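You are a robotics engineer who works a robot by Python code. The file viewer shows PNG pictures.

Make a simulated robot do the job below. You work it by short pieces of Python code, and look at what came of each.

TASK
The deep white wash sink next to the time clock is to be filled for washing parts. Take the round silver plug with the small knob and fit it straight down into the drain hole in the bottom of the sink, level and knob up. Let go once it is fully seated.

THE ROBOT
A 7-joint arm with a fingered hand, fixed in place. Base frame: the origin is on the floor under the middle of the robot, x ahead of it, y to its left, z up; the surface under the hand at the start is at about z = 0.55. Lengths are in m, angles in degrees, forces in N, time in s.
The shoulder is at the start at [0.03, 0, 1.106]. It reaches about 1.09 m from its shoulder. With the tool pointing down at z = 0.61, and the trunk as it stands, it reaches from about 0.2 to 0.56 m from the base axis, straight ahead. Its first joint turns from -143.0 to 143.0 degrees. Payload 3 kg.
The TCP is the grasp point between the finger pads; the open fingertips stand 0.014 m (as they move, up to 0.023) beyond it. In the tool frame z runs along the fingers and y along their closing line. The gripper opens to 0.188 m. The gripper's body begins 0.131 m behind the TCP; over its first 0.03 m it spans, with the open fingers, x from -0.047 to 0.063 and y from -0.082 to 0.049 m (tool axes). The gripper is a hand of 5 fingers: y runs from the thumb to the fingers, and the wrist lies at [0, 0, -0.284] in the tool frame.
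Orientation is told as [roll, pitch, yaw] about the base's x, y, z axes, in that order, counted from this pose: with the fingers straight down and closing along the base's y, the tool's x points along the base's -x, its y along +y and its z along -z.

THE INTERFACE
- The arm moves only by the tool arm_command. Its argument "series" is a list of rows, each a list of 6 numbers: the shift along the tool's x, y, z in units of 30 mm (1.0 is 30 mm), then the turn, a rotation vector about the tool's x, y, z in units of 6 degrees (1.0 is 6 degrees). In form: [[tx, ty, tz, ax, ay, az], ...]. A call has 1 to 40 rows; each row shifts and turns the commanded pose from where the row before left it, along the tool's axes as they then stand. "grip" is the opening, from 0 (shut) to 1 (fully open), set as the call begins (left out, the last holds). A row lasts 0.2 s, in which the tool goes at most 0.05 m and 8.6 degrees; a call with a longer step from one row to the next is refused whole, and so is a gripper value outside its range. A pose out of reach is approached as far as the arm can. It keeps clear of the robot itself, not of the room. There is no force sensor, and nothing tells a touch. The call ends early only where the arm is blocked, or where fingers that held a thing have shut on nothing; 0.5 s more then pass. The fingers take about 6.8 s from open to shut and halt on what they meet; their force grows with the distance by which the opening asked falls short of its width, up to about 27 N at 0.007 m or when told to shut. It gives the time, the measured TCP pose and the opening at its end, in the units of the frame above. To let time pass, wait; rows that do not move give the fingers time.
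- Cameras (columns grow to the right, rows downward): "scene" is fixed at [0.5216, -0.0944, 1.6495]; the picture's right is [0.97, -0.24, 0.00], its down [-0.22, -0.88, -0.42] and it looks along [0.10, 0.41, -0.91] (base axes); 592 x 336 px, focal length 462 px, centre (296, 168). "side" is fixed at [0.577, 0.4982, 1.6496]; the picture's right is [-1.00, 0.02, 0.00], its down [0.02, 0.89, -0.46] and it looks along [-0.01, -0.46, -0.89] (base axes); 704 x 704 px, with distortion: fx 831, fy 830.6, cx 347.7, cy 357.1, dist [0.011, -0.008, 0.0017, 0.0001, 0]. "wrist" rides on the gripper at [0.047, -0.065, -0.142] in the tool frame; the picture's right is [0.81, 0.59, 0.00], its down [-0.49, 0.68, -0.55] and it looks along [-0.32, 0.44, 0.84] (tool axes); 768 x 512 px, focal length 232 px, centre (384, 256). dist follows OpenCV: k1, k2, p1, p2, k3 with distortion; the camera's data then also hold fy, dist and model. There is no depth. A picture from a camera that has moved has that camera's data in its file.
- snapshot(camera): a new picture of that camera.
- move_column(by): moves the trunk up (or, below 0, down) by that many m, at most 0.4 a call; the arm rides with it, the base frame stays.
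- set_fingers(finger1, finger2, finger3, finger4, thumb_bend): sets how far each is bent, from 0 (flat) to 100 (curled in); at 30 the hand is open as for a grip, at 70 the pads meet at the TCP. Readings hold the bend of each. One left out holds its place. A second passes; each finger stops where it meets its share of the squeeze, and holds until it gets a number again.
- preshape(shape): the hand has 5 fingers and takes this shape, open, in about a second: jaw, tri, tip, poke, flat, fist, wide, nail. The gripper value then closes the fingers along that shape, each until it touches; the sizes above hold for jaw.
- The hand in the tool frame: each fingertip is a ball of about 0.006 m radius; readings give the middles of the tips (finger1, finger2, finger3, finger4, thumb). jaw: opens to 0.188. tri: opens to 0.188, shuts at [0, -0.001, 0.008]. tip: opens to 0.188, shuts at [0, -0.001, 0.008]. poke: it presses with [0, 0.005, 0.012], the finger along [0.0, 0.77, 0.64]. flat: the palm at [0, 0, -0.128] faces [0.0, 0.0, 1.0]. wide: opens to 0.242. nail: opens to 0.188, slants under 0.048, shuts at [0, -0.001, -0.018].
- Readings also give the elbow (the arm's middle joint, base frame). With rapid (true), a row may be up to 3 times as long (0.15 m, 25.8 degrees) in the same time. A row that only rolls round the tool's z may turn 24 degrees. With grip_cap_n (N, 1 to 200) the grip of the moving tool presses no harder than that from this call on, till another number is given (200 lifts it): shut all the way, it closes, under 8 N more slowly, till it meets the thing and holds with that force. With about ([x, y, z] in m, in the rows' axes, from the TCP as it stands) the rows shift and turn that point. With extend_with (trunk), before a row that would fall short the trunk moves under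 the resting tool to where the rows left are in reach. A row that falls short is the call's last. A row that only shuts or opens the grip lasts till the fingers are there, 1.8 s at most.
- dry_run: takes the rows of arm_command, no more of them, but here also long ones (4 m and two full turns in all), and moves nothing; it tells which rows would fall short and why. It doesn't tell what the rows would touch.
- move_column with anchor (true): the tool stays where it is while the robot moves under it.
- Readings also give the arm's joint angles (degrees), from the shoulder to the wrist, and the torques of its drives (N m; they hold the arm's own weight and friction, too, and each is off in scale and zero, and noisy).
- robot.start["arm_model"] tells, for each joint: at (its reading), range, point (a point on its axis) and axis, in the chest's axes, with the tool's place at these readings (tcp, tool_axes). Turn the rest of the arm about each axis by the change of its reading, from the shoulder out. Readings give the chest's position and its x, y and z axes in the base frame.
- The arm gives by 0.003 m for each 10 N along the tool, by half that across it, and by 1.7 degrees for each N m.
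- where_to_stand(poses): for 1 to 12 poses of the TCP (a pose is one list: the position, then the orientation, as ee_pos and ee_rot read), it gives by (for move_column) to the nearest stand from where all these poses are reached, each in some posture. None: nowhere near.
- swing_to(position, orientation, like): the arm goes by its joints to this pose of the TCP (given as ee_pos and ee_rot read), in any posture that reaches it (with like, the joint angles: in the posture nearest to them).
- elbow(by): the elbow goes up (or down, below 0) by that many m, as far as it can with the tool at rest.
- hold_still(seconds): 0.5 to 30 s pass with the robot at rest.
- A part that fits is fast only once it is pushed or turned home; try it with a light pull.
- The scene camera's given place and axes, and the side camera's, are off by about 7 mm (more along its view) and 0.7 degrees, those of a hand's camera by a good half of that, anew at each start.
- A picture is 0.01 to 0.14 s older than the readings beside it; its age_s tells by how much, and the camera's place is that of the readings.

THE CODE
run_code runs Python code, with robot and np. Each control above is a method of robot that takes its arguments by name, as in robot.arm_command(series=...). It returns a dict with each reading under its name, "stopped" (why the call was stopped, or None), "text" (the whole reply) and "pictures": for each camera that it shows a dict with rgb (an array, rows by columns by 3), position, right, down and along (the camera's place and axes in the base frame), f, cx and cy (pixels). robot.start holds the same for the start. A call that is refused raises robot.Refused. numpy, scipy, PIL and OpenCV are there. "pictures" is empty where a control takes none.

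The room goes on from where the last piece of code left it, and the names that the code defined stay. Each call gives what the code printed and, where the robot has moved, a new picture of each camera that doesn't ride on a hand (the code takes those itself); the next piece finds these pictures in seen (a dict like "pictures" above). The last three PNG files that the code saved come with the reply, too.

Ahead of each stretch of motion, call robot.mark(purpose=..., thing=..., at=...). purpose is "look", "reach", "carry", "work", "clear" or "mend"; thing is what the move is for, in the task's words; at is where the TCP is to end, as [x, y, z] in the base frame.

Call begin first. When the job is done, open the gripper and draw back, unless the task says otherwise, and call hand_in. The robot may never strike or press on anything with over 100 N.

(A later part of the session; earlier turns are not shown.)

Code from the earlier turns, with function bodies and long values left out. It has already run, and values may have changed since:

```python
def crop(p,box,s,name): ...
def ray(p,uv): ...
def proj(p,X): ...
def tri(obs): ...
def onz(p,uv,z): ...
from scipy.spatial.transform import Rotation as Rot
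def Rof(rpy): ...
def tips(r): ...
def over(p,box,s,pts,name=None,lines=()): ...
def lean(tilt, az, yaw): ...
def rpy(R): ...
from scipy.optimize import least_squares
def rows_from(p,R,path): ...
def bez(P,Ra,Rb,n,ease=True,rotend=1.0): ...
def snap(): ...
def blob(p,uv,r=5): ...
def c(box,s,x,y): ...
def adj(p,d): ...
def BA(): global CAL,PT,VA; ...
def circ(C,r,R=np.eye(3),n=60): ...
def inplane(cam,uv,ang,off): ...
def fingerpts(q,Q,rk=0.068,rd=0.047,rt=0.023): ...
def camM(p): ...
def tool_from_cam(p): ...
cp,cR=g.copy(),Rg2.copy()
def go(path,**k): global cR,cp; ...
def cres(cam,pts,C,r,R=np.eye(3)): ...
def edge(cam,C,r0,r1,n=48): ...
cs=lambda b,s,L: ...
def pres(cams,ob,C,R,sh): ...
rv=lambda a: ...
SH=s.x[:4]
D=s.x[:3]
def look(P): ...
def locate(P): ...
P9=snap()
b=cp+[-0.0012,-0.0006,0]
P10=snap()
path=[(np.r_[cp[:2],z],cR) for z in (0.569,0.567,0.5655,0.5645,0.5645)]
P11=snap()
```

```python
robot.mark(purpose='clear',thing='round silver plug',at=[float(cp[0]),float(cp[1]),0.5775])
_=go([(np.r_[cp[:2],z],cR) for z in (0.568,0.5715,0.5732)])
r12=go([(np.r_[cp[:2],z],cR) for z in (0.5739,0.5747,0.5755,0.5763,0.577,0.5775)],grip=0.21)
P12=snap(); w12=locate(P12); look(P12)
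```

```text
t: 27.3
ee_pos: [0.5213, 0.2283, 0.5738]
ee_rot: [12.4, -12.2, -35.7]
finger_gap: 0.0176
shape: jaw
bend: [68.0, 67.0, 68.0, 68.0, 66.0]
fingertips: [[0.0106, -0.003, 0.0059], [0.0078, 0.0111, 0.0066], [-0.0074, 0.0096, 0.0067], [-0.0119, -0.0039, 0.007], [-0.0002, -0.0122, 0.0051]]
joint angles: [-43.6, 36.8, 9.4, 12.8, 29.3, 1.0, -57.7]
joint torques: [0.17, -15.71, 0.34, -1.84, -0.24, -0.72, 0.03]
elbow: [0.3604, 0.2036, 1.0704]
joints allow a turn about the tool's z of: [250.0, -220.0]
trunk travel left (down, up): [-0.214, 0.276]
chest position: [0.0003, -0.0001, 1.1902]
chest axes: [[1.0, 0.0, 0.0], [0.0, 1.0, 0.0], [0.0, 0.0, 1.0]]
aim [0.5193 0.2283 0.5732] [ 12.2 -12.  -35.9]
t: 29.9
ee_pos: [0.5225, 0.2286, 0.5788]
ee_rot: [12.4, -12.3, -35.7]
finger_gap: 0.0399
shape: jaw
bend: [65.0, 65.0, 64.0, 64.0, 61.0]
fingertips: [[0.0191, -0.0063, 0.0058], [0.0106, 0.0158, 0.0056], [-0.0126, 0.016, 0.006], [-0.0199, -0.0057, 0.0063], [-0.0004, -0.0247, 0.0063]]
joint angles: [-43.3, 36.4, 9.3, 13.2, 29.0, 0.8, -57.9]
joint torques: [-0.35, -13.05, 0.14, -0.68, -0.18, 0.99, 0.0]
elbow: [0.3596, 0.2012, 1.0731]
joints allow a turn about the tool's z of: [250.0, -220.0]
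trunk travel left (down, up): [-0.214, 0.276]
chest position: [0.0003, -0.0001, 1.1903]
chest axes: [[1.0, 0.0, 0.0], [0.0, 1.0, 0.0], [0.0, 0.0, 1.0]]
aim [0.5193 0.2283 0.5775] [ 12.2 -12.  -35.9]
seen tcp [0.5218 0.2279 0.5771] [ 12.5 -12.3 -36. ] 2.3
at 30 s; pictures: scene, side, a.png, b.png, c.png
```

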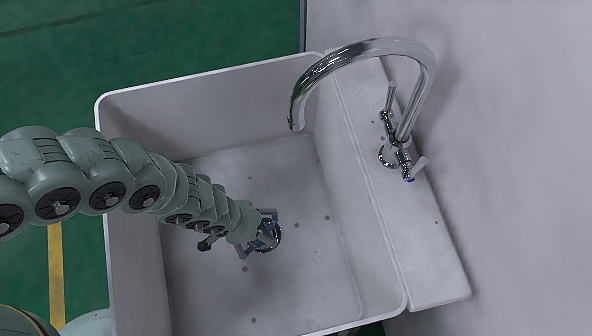

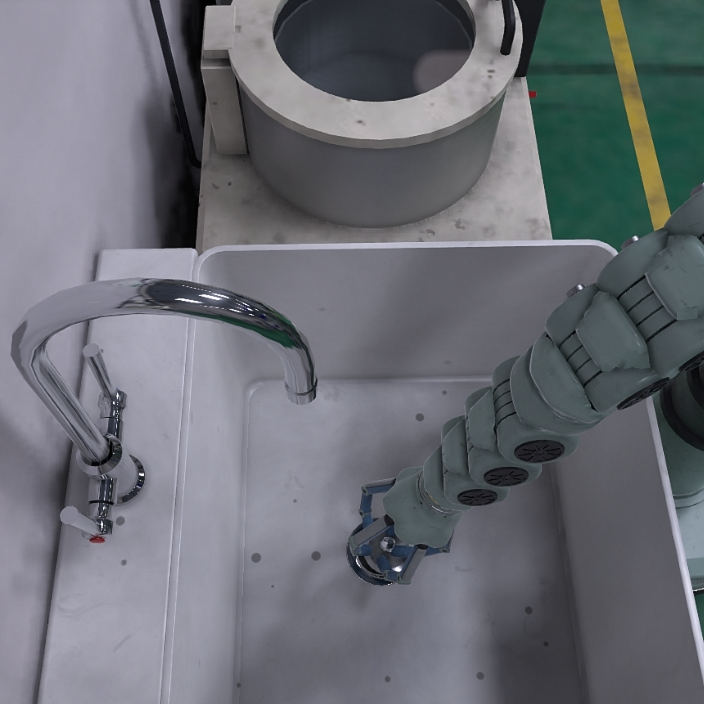

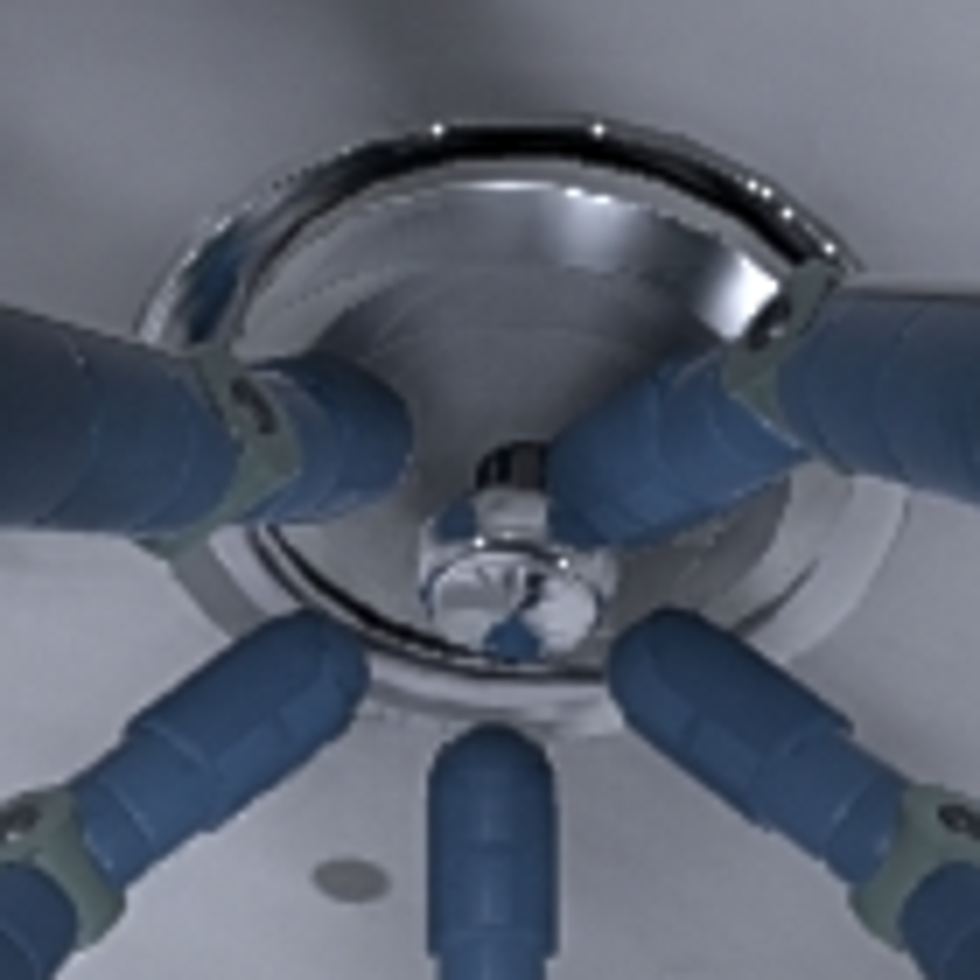

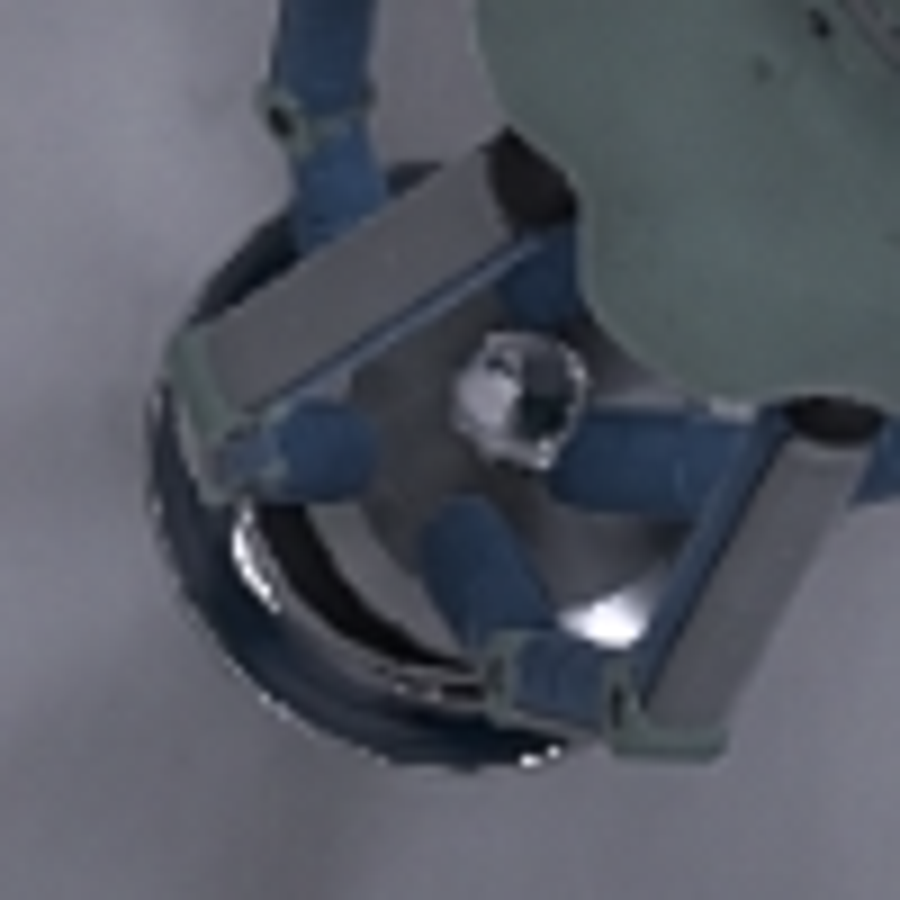

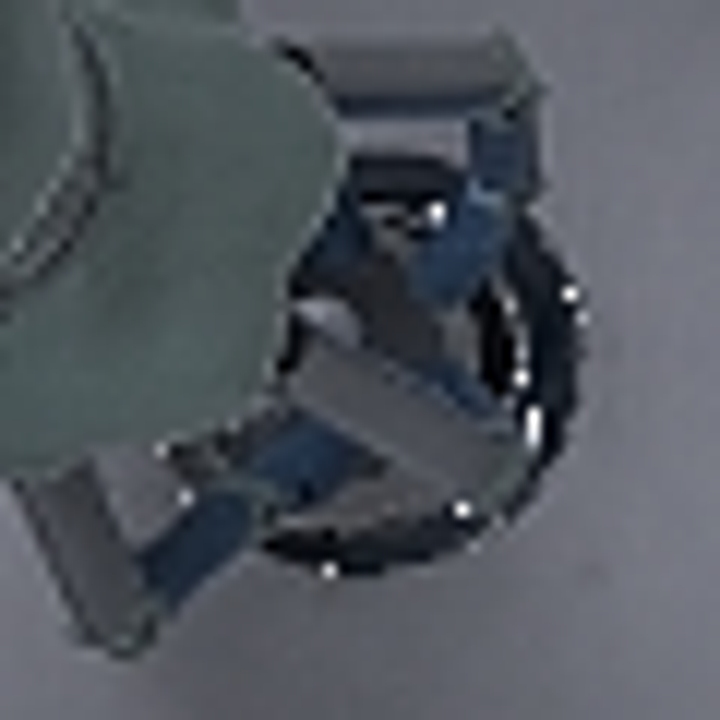

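```python
VA['w12']=w12
h12={'rim':[('w12',cs((316,150),7,[(540,158),(400,180),(290,255),(243,335),(690,190),(790,262),(275,540),(340,600),(420,640),(740,605),(810,545),(840,485)])),('sd',cs((330,500),9,[(305,510),(340,580),(400,635),(460,660)]))],
     'plat':[('w12',cs((316,150),7,[(530,258),(400,285),(330,345),(640,280),(715,330),(790,490),(760,560),(690,605)])),('sd',cs((330,500),9,[(360,510),(415,575)]))],
     'knob':[('w12',c((316,150),7,513,603)),('sd',c((330,500),9,522,394)))]}
s=least_squares(lambda x:pres(VA,h12,x[:3],rv(x[3:]),SH),[.52,.23,.552,0,0],loss='soft_l1',x_scale=.001)
C12=s.x[:3]; print(C12.round(4),np.degrees(s.x[3:]).round(1),round(s.cost,1))
R12=rv(s.x[3:]); L=[circ(C12,SH[0],R12),circ(C12+R12[:,2]*SH[2],SH[1],R12),circ(C12+R12[:,2]*SH[3],.0085,R12),circ(D,.0455)]
print(((tips(r12)+[-0.0007,-0.0007,-0.0012]-C12)@R12).round(4))
over(w12,(316,150,456,290),7,[],'a.png',L); over(adj(P12['side'],CAL['side']),(330,500,430,600),9,[],'b.png',L)
```

```text
Traceback (most recent call last):
  File "code29", line 5
    'knob':[('w12',c((316,150),7,513,603)),('sd',c((330,500),9,522,394)))]}
                                                                        ^
SyntaxError: closing parenthesis ')' does not match opening parenthesis '['
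at 30 s; pictures: none, as the robot has not moved
```

```python
VA['w12']=w12
h12={'rim':[('w12',cs((316,150),7,[(540,158),(400,180),(290,255),(243,335),(690,190),(790,262),(275,540),(340,600),(420,640),(740,605),(810,545),(840,485)])),('sd',cs((330,500),9,[(305,510),(340,580),(400,635),(460,660)]))],
     'plat':[('w12',cs((316,150),7,[(530,258),(400,285),(330,345),(640,280),(715,330),(790,490),(760,560),(690,605)])),('sd',cs((330,500),9,[(360,510),(415,575)]))],
     'knob':[('w12',c((316,150),7,513,603)),('sd',c((330,500),9,522,394))]}
s=least_squares(lambda x:pres(VA,h12,x[:3],rv(x[3:]),SH),[.52,.23,.552,0,0],loss='soft_l1',x_scale=.001)
C12=s.x[:3]; print(C12.round(4),np.degrees(s.x[3:]).round(1),round(s.cost,1))
R12=rv(s.x[3:]); L=[circ(C12,SH[0],R12),circ(C12+R12[:,2]*SH[2],SH[1],R12),circ(C12+R12[:,2]*SH[3],.0085,R12),circ(D,.0455)]
print(((tips(r12)+[-0.0007,-0.0007,-0.0012]-C12)@R12).round(4))
over(w12,(316,150,456,290),7,[],'a.png',L); over(adj(P12['side'],CAL['side']),(330,500,430,600),9,[],'b.png',L)
```

```text
[0.5143 0.229  0.5538] [1.  1.3] 16.2
[[-0.0096  0.0052  0.0126]
 [ 0.0087  0.0186  0.0194]
 [ 0.0272  0.0056  0.0246]
 [ 0.0216 -0.0164  0.0216]
 [-0.0038 -0.021   0.013 ]]
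at 30 s; pictures: a.png, b.png
```

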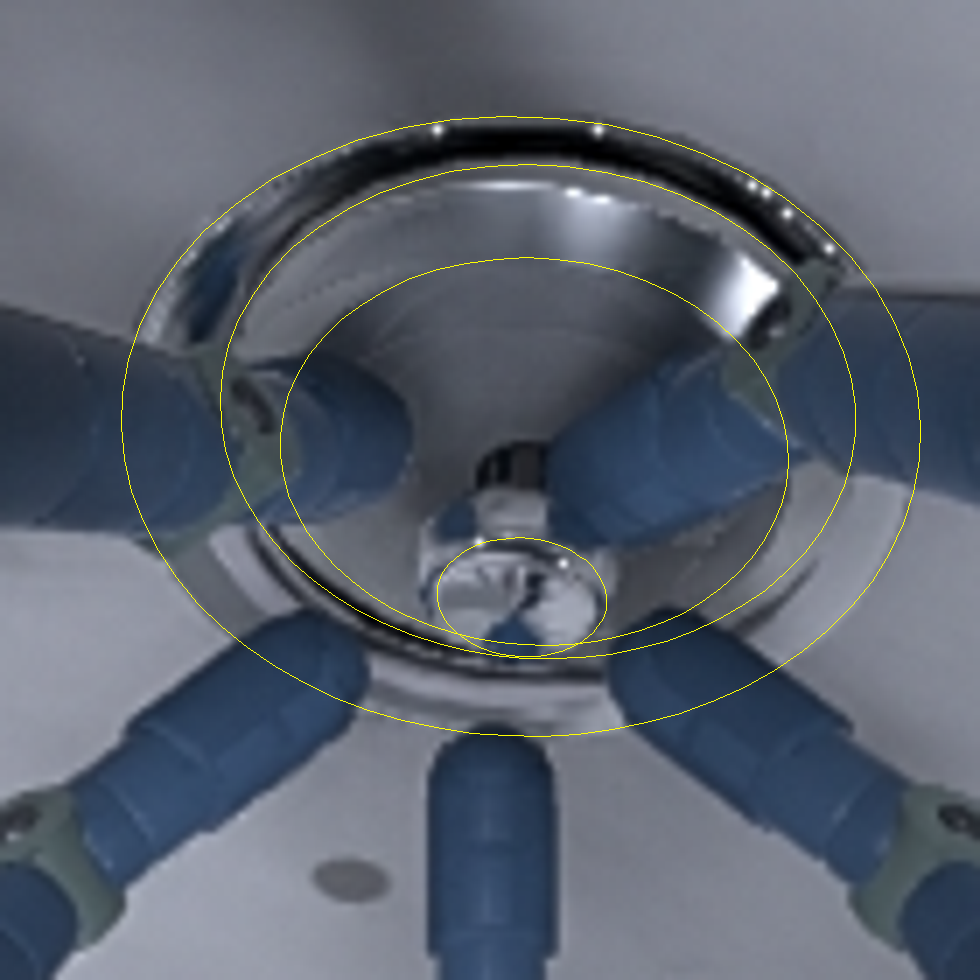

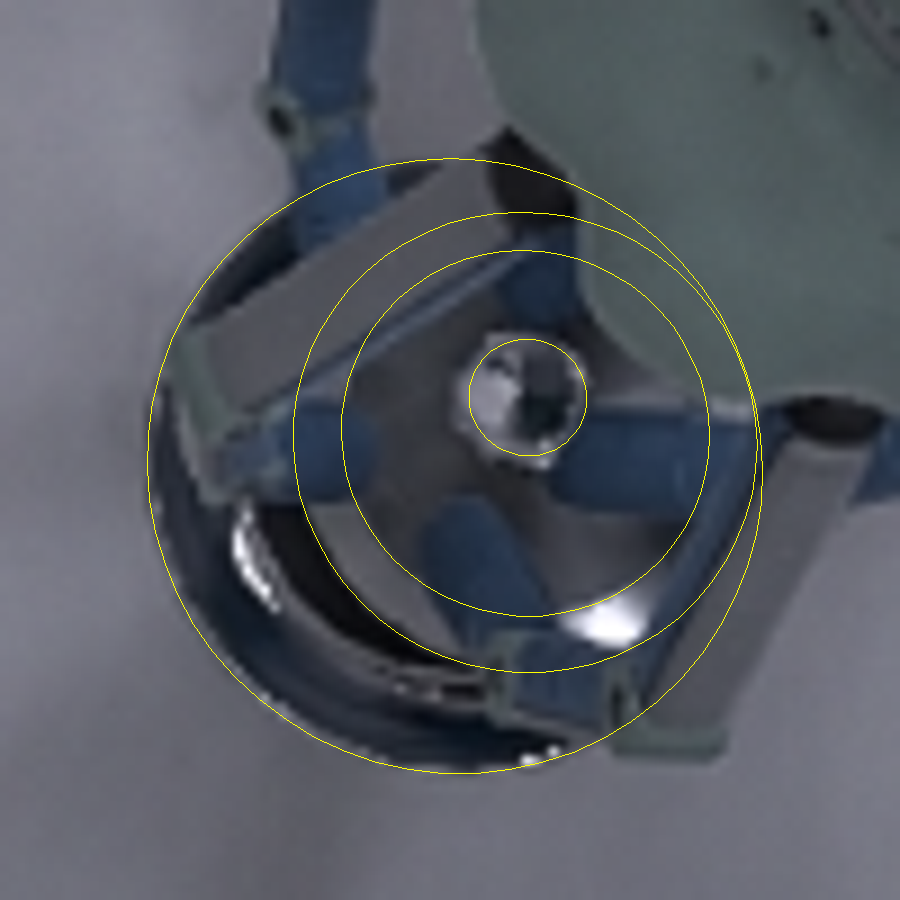

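```python
P13=snap(); w13=locate(P13); look(P13)
```

```text
seen tcp [0.5219 0.2279 0.5771] [ 12.5 -12.3 -36. ] 1.9
at 30 s; pictures: a.png, b.png, c.png
```

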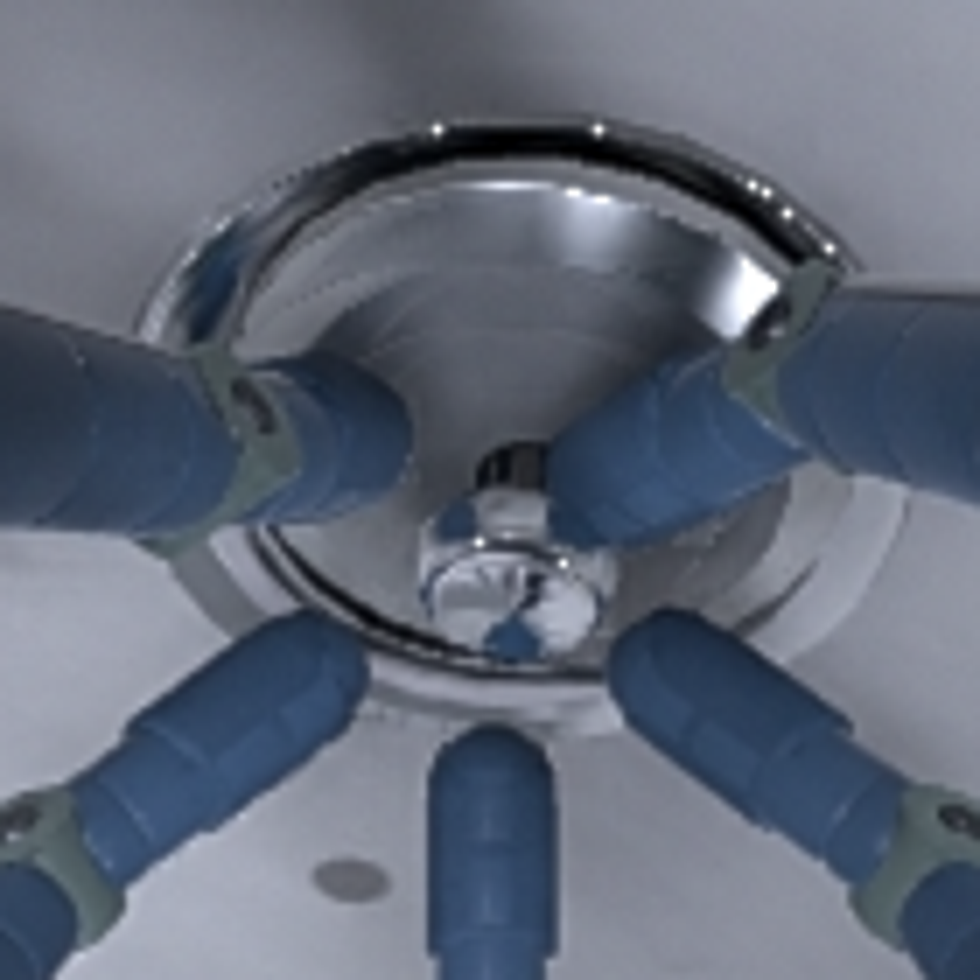

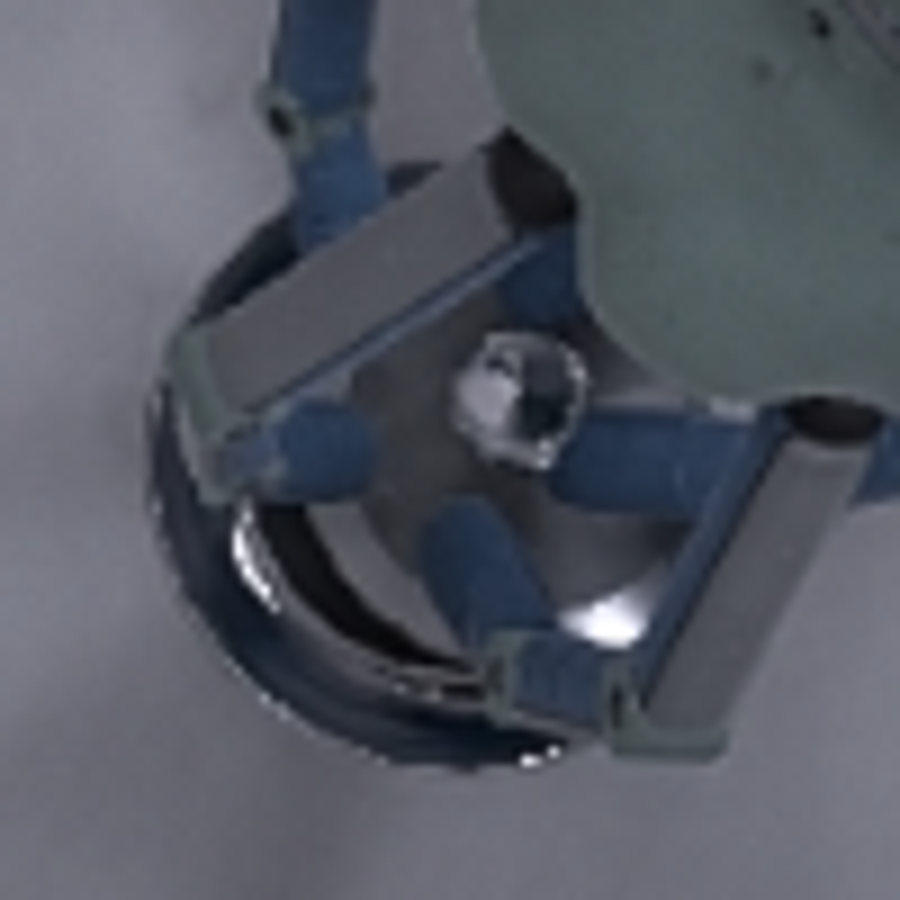

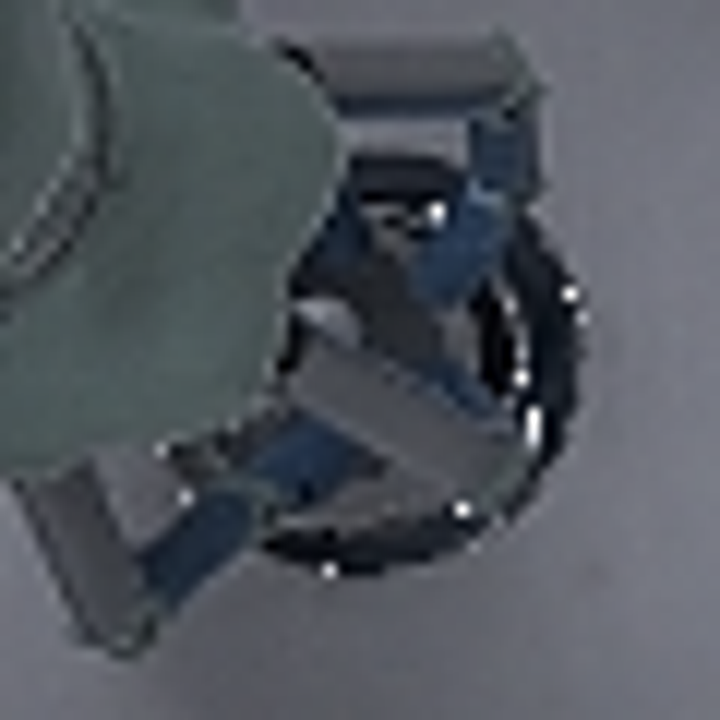

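```python
robot.mark(purpose='mend',thing='round silver plug',at=[float(cp[0]),float(cp[1]),0.572])
r14=go([(cp,cR)]*5,grip=0.0,grip_cap_n=8)
P14=snap(); w14=locate(P14); look(P14)
```

```text
t: 31.0
ee_pos: [0.5225, 0.2289, 0.5786]
ee_rot: [12.4, -12.3, -35.7]
finger_gap: 0.039
shape: jaw
bend: [65.0, 66.0, 66.0, 65.0, 61.0]
fingertips: [[0.018, -0.0058, 0.0053], [0.0092, 0.0132, 0.0052], [-0.0105, 0.0139, 0.0043], [-0.0167, -0.0061, 0.0054], [-0.0007, -0.0231, 0.0054]]
joint angles: [-43.3, 36.4, 9.3, 13.2, 29.0, 0.9, -57.9]
joint torques: [1.1, -14.68, 0.62, -1.83, -0.18, 0.07, -0.04]
elbow: [0.3596, 0.2012, 1.0731]
joints allow a turn about the tool's z of: [250.0, -220.0]
trunk travel left (down, up): [-0.214, 0.276]
chest position: [0.0003, -0.0001, 1.1903]
chest axes: [[1.0, 0.0, 0.0], [0.0, 1.0, 0.0], [0.0, 0.0, 1.0]]
aim [0.5193 0.2283 0.5775] [ 12.2 -12.  -35.9]
seen tcp [0.5219 0.2282 0.577 ] [ 12.5 -12.3 -36. ] 1.9
at 31 s; pictures: scene, side, a.png, b.png, c.png
```

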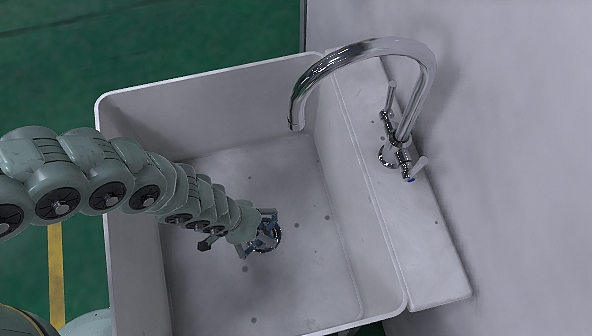

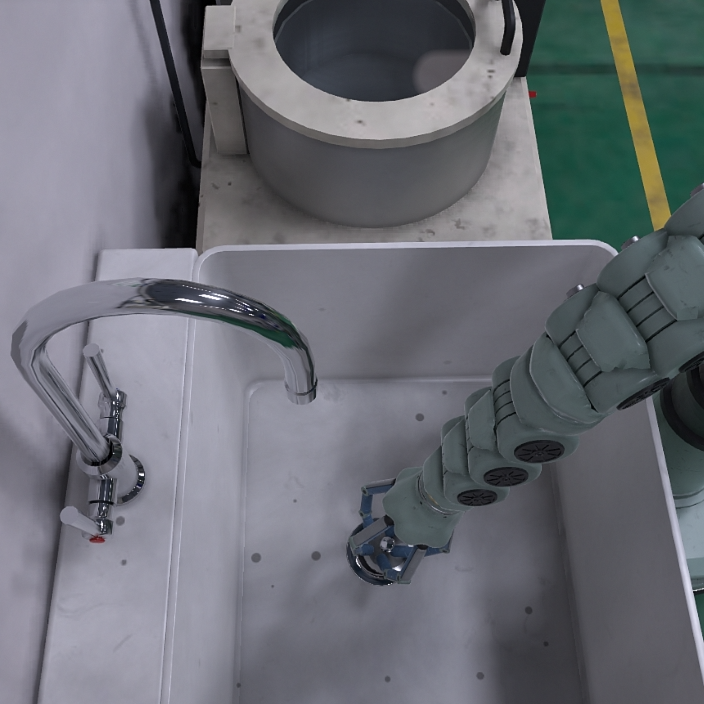

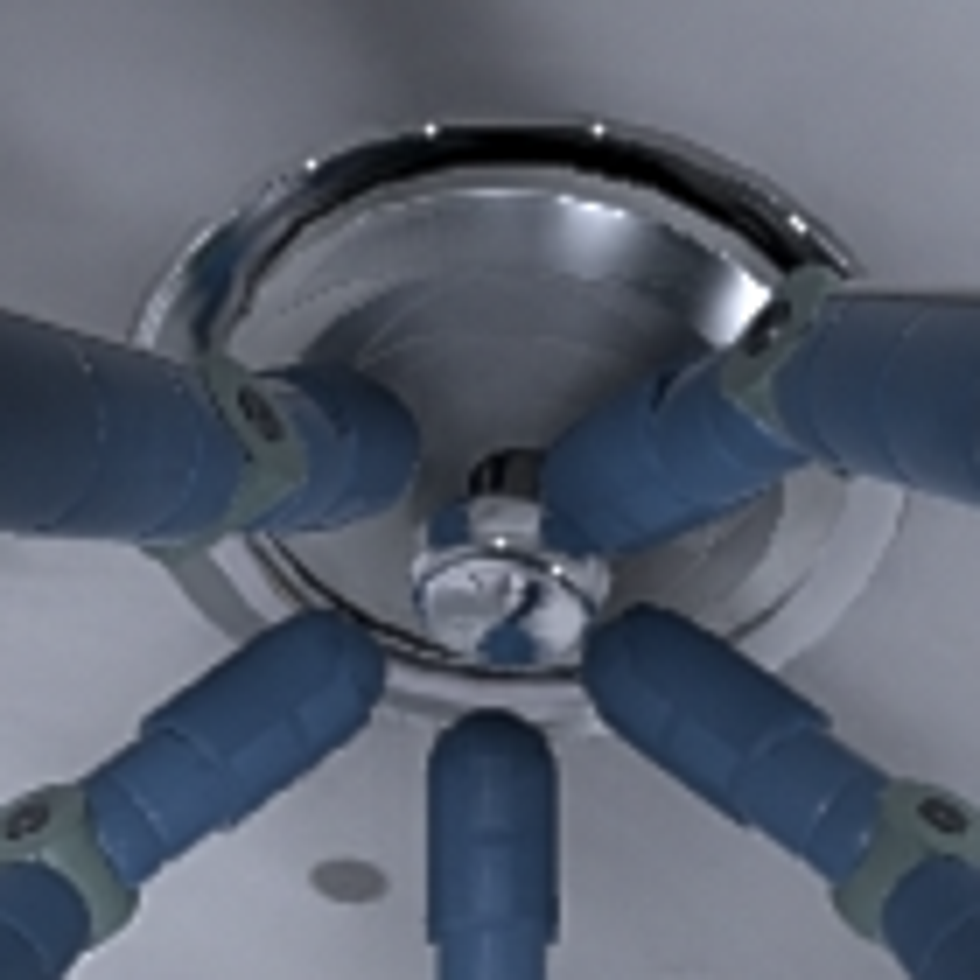

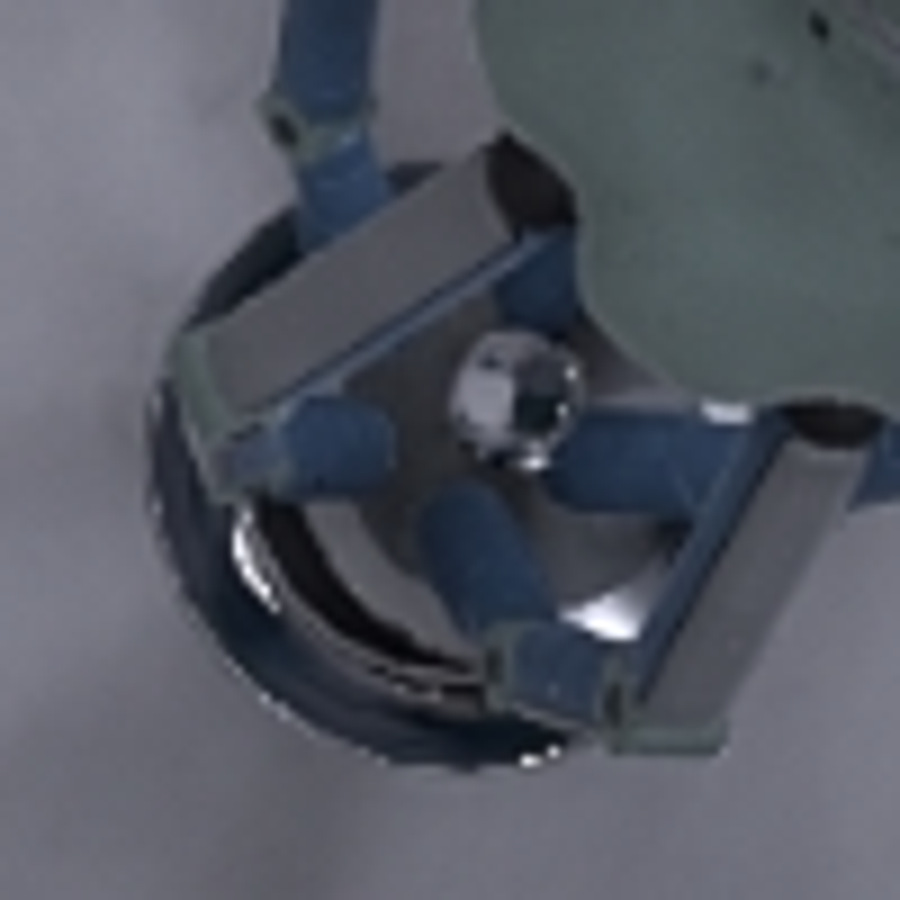

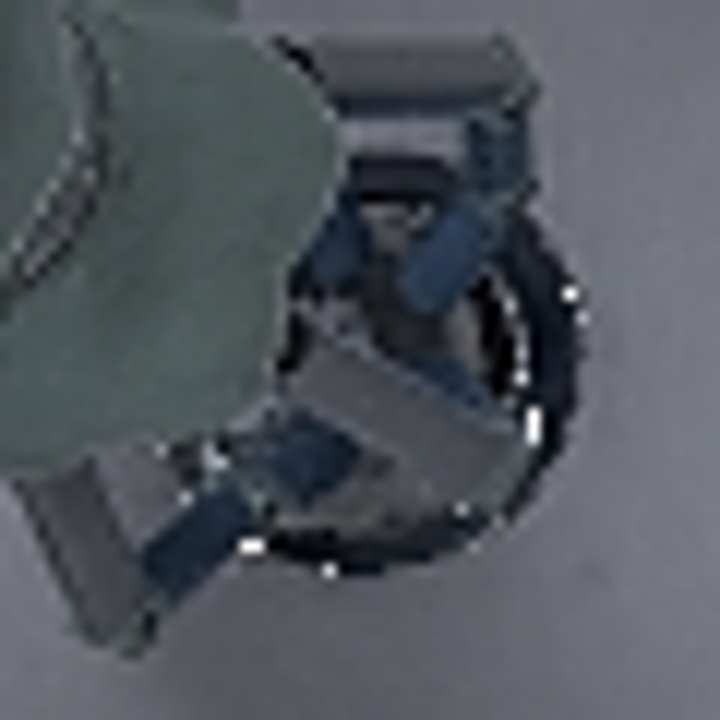

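```python
q=cp+[0,0,0.0012]
r15=go([(q,cR)]*6,grip=0.0,grip_cap_n=14)
P15=snap(); w15=locate(P15); look(P15)
```

```text
t: 32.3
ee_pos: [0.5221, 0.2285, 0.5791]
ee_rot: [12.4, -12.2, -35.6]
finger_gap: 0.0326
shape: jaw
bend: [67.0, 69.0, 70.0, 68.0, 63.0]
fingertips: [[0.0142, -0.0037, 0.0037], [0.0058, 0.0079, 0.0044], [-0.0053, 0.0072, 0.0026], [-0.012, -0.0043, 0.0037], [-0.0002, -0.0185, 0.0055]]
joint angles: [-42.9, 36.3, 9.1, 13.3, 29.0, 0.8, -57.9]
joint torques: [0.52, -15.51, 0.93, -2.78, -0.14, -0.36, -0.02]
elbow: [0.3629, 0.2017, 1.074]
joints allow a turn about the tool's z of: [250.0, -230.0]
trunk travel left (down, up): [-0.214, 0.276]
chest position: [0.0003, -0.0001, 1.1903]
chest axes: [[1.0, 0.0, 0.0], [0.0, 1.0, 0.0], [0.0, 0.0, 1.0]]
aim [0.5193 0.2283 0.5787] [ 12.2 -12.  -35.9]
seen tcp [0.5215 0.2279 0.5776] [ 12.4 -12.3 -36. ] 2.2
at 32 s; pictures: scene, side, a.png, b.png, c.png
```

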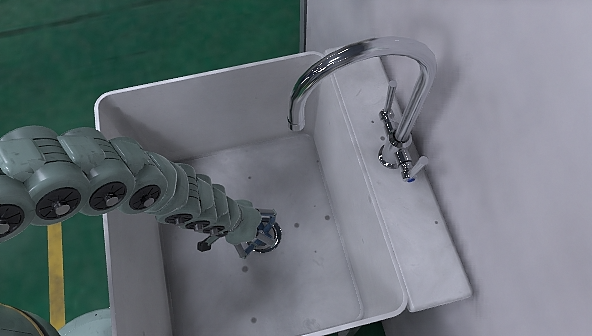

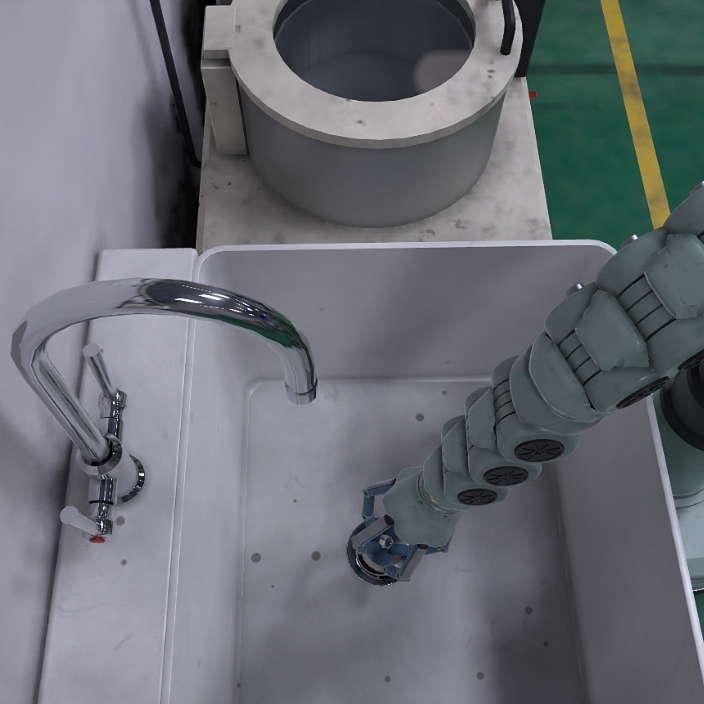

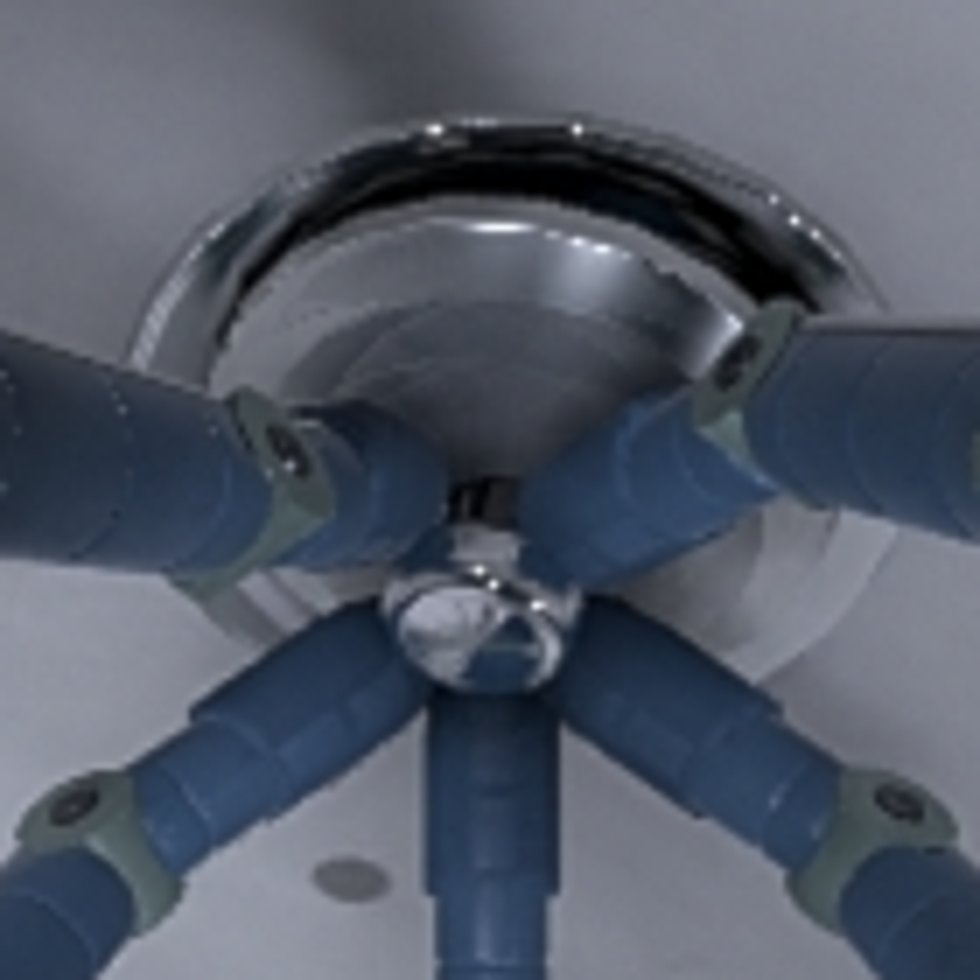

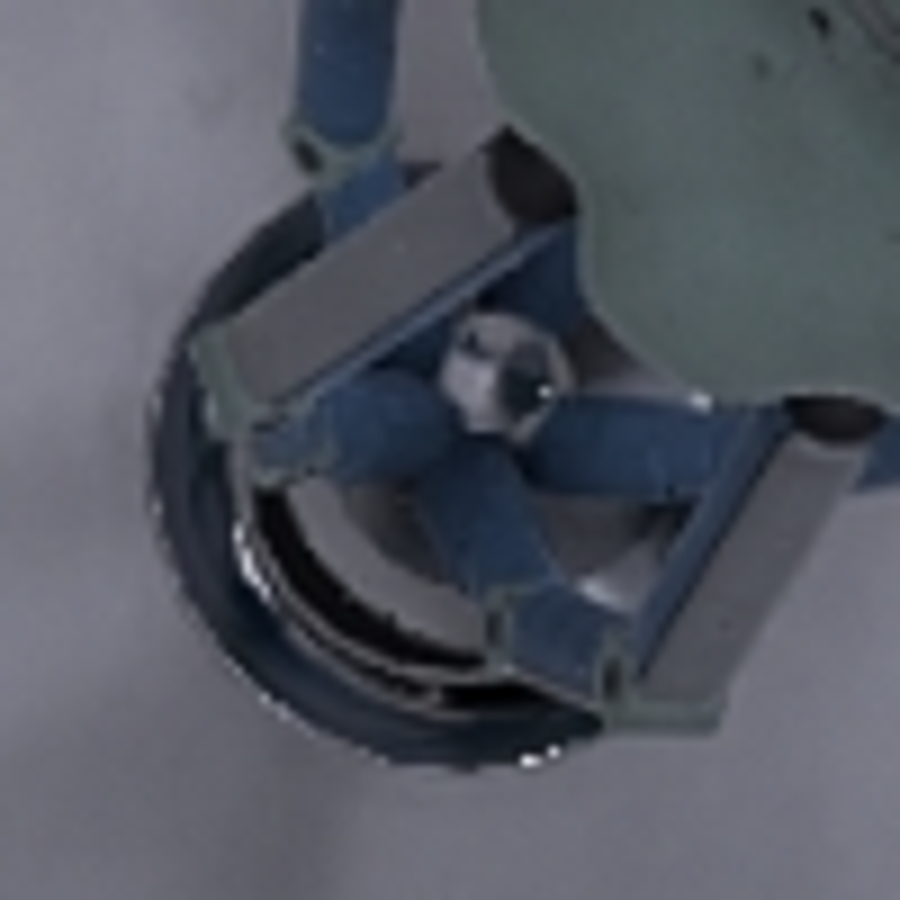

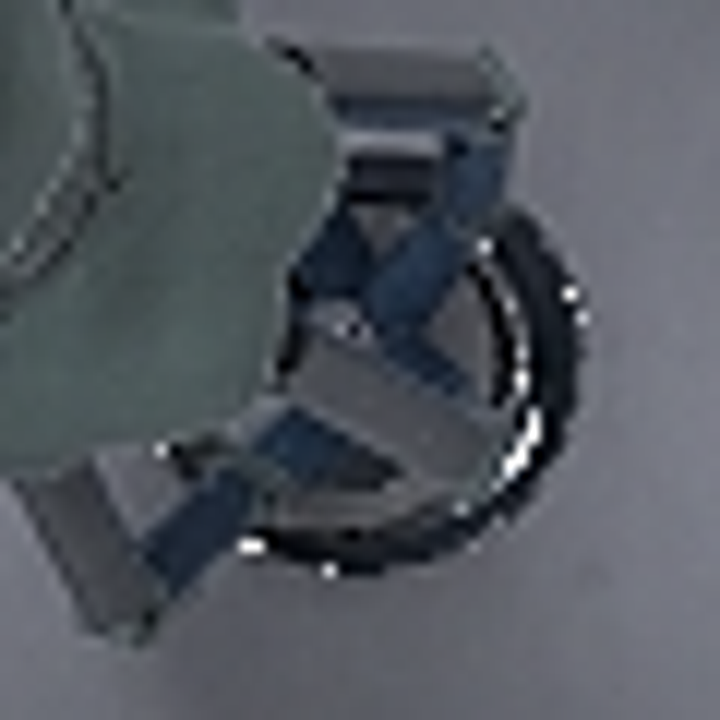

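```python
P15=snap(); w15=locate(P15); VA['w15']=w15
h15={'rim':[('w15',cs((316,150),7,[(500,194),(370,213),(260,285),(210,375),(640,224),(760,300),(275,575),(300,600),(730,628),(790,565),(812,515)])),('sd',cs((330,500),9,[(285,500),(320,565),(385,620),(460,648)]))],
     'plat':[('w15',cs((316,150),7,[(500,297),(380,318),(290,385),(610,318),(685,365),(765,515),(750,570),(700,620)])),('sd',cs((330,500),9,[(335,490),(375,548),(440,585)]))],
     'knob':[('w15',c((316,150),7,481,637)),('sd',c((330,500),9,506,371))]}
s=least_squares(lambda x:pres(VA,h15,x[:3],rv(x[3:]),SH),[.52,.23,.552,0,0],loss='soft_l1',x_scale=.001)
C15=s.x[:3]; t15=s.x[3:]; print(C15.round(4),np.degrees(s.x[3:]).round(1),round(s.cost,1))
R15=rv(s.x[3:]); L=[circ(C15,SH[0],R15),circ(C15+R15[:,2]*SH[2],SH[1],R15),circ(C15+R15[:,2]*SH[3],.0085,R15),circ(D,.0455)]
print(((tips(r15)+[-0.0006,-0.0006,-0.0012]-C15)@R15).round(4))
over(w15,(316,150,456,290),7,[],'a.png',L); over(adj(P15['side'],CAL['side']),(330,500,430,600),9,[],'b.png',L)
```

```text
seen tcp [0.5215 0.2278 0.5776] [ 12.5 -12.3 -36. ] 2.5
[0.5172 0.2275 0.5561] [3.5 3.1] 17.1
[[-0.0086  0.0066  0.0137]
 [ 0.0043  0.0116  0.0176]
 [ 0.0119  0.0048  0.0224]
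 [ 0.0116 -0.0084  0.0212]
 [-0.0044 -0.0137  0.0134]]
at 32 s; pictures: a.png, b.png
```

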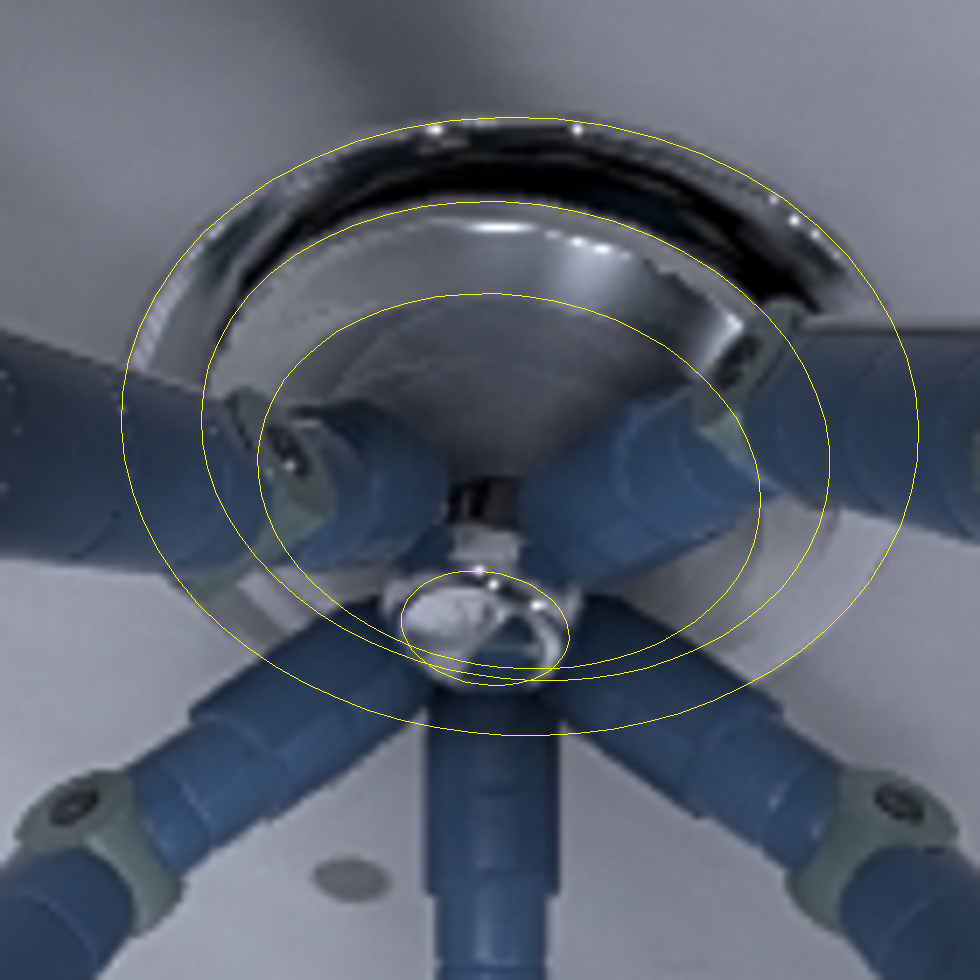

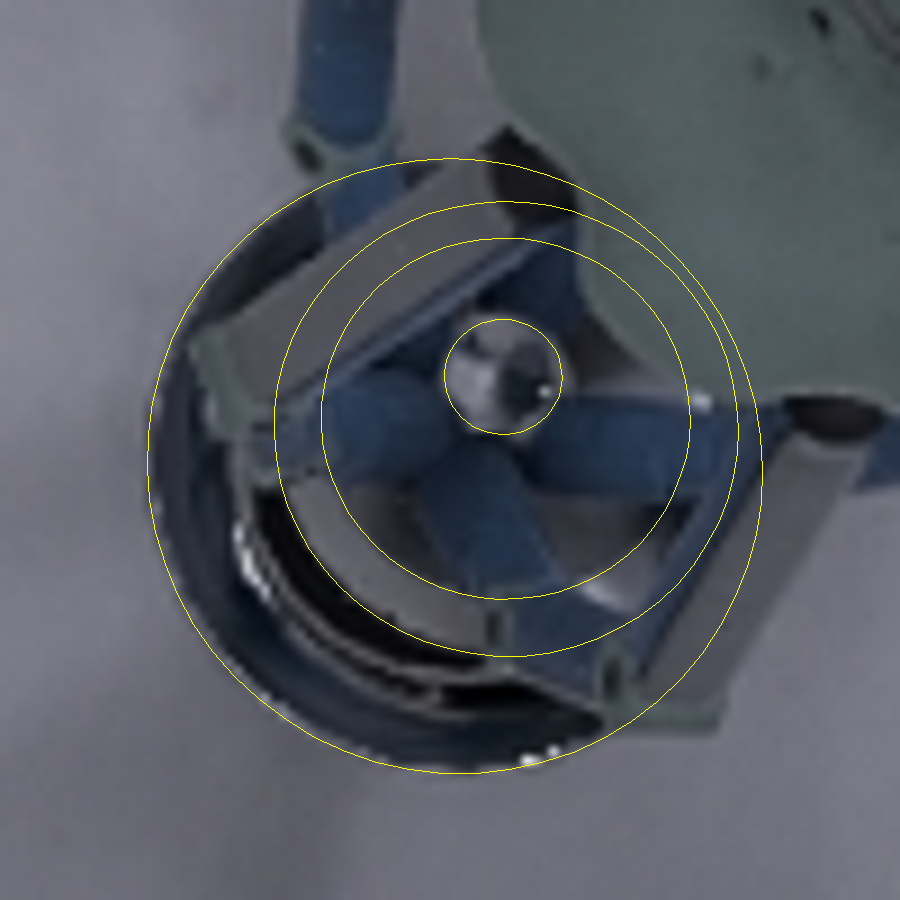

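```python
off=C15-np.array([0.5215,0.2278,0.5776])
rvec=np.radians([-2.7,-3.3,0]); sh=np.array([0.5247,0.2307,0])-np.r_[C15[:2],0]
c0,R0_=cp.copy(),cR.copy()
def pose(f,dz):
    d=Rot.from_rotvec(rvec*f).as_matrix(); return (c0+off-d@off+sh*f+[0,0,dz],d@R0_)
path=[pose(0.3,0.0005),pose(0.65,0.0005),pose(0.95,0),pose(1,-0.0012),pose(1,-0.003),pose(1,-0.0048),pose(1,-0.0062),pose(1,-0.0072)]
print(robot.dry_run(series=rows_from(cp,cR,path))['text'][:120])
robot.mark(purpose='mend',thing='round silver plug into the drain hole',at=path[-1][0].tolist())
r16=go(path); P16=snap(); w16=locate(P16); look(P16)
```

```text
every row is in reach
fingertips at the last pose, as now bent (base frame): [[0.516, 0.238, 0.563], [0.529, 0.244, 0.56
t: 34.4
ee_pos: [0.5284, 0.2336, 0.5728]
ee_rot: [12.2, -16.5, -35.8]
finger_gap: 0.032
shape: jaw
bend: [67.0, 69.0, 70.0, 69.0, 63.0]
fingertips: [[0.0129, -0.0045, 0.0041], [0.0058, 0.0079, 0.0044], [-0.0054, 0.0063, 0.0029], [-0.0109, -0.0042, 0.0051], [-0.0007, -0.0176, 0.0052]]
joint angles: [-50.2, 37.5, 11.3, 12.1, -25.1, 1.0, -0.5]
joint torques: [0.53, -12.23, 0.42, -1.3, -0.06, 0.22, -0.02]
elbow: [0.3419, 0.22, 1.0623]
joints allow a turn about the tool's z of: [170.0, -240.0]
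trunk travel left (down, up): [-0.214, 0.276]
chest position: [0.0001, -0.0003, 1.1893]
chest axes: [[1.0, 0.0, 0.0001], [0.0, 1.0, 0.0], [-0.0001, 0.0, 1.0]]
aim [0.5256 0.2326 0.5717] [ 12.  -16.3 -35.9]
Traceback (most recent call last):
  File "code35", line 10, in <module>
    r16=go(path); P16=snap(); w16=locate(P16); look(P16)
                                  ~~~~~~^^^^^
  File "code22", line 16, in locate
    for k,r in (('s1',24),('s3',7),('s5',16),('s6',8)): ob[k]=blob(cam,proj(cam,PT[k]),r)
                                                              ~~~~^^^^^^^^^^^^^^^^^^^^^^^
  File "code8", line 10, in blob
    u,v=(d*xx).sum()/d.sum()+.5,(d*yy).sum()/d.sum()+.5
         ~^~~
ValueError: operands could not be broadcast together with shapes (33,25) (33,33)
at 34 s; pictures: scene, side
```

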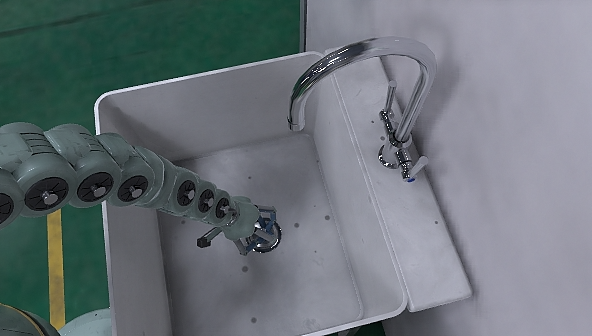

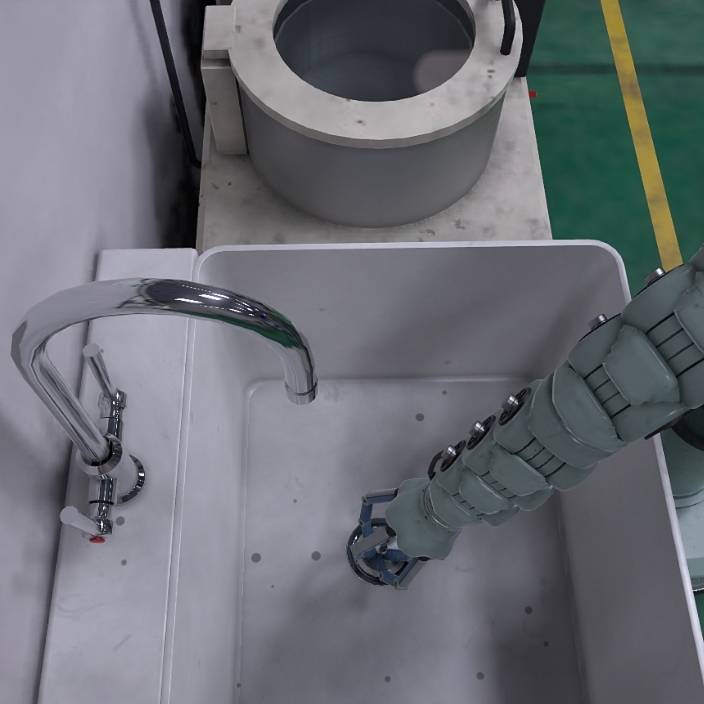

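```python
def locate(P):
    cam=adj(P['wrist'],CAL['wrist']); ob={}
    for k,r in (('s1',24),('s3',7),('s5',16),('s6',8)):
        try:
            u=proj(cam,PT[k]); b=np.array(blob(cam,u,r))
            if np.linalg.norm(b-u)<5: ob[k]=b
        except Exception: pass
    s=least_squares(lambda d:np.r_[np.concatenate([(proj(adj(cam,d),PT[k])-ob[k])/0.2 for k in ob]),d[:3]/0.003,d[3:]/0.003],np.zeros(6),x_scale=.001,loss='soft_l1')
    cam=adj(cam,s.x); q,Q=tool_from_cam(adj(cam,-CAL['wrist'])); print('seen tcp',q.round(4),rpy(Q).round(1),round(s.cost,1),list(ob)); return cam
P16=snap(); w16=locate(P16); look(P16)
```

```text
seen tcp [0.5279 0.2333 0.5722] [ 12.1 -16.4 -35.9] 0.5 ['s1', 's3', 's6']
at 34 s; pictures: a.png, b.png, c.png
```

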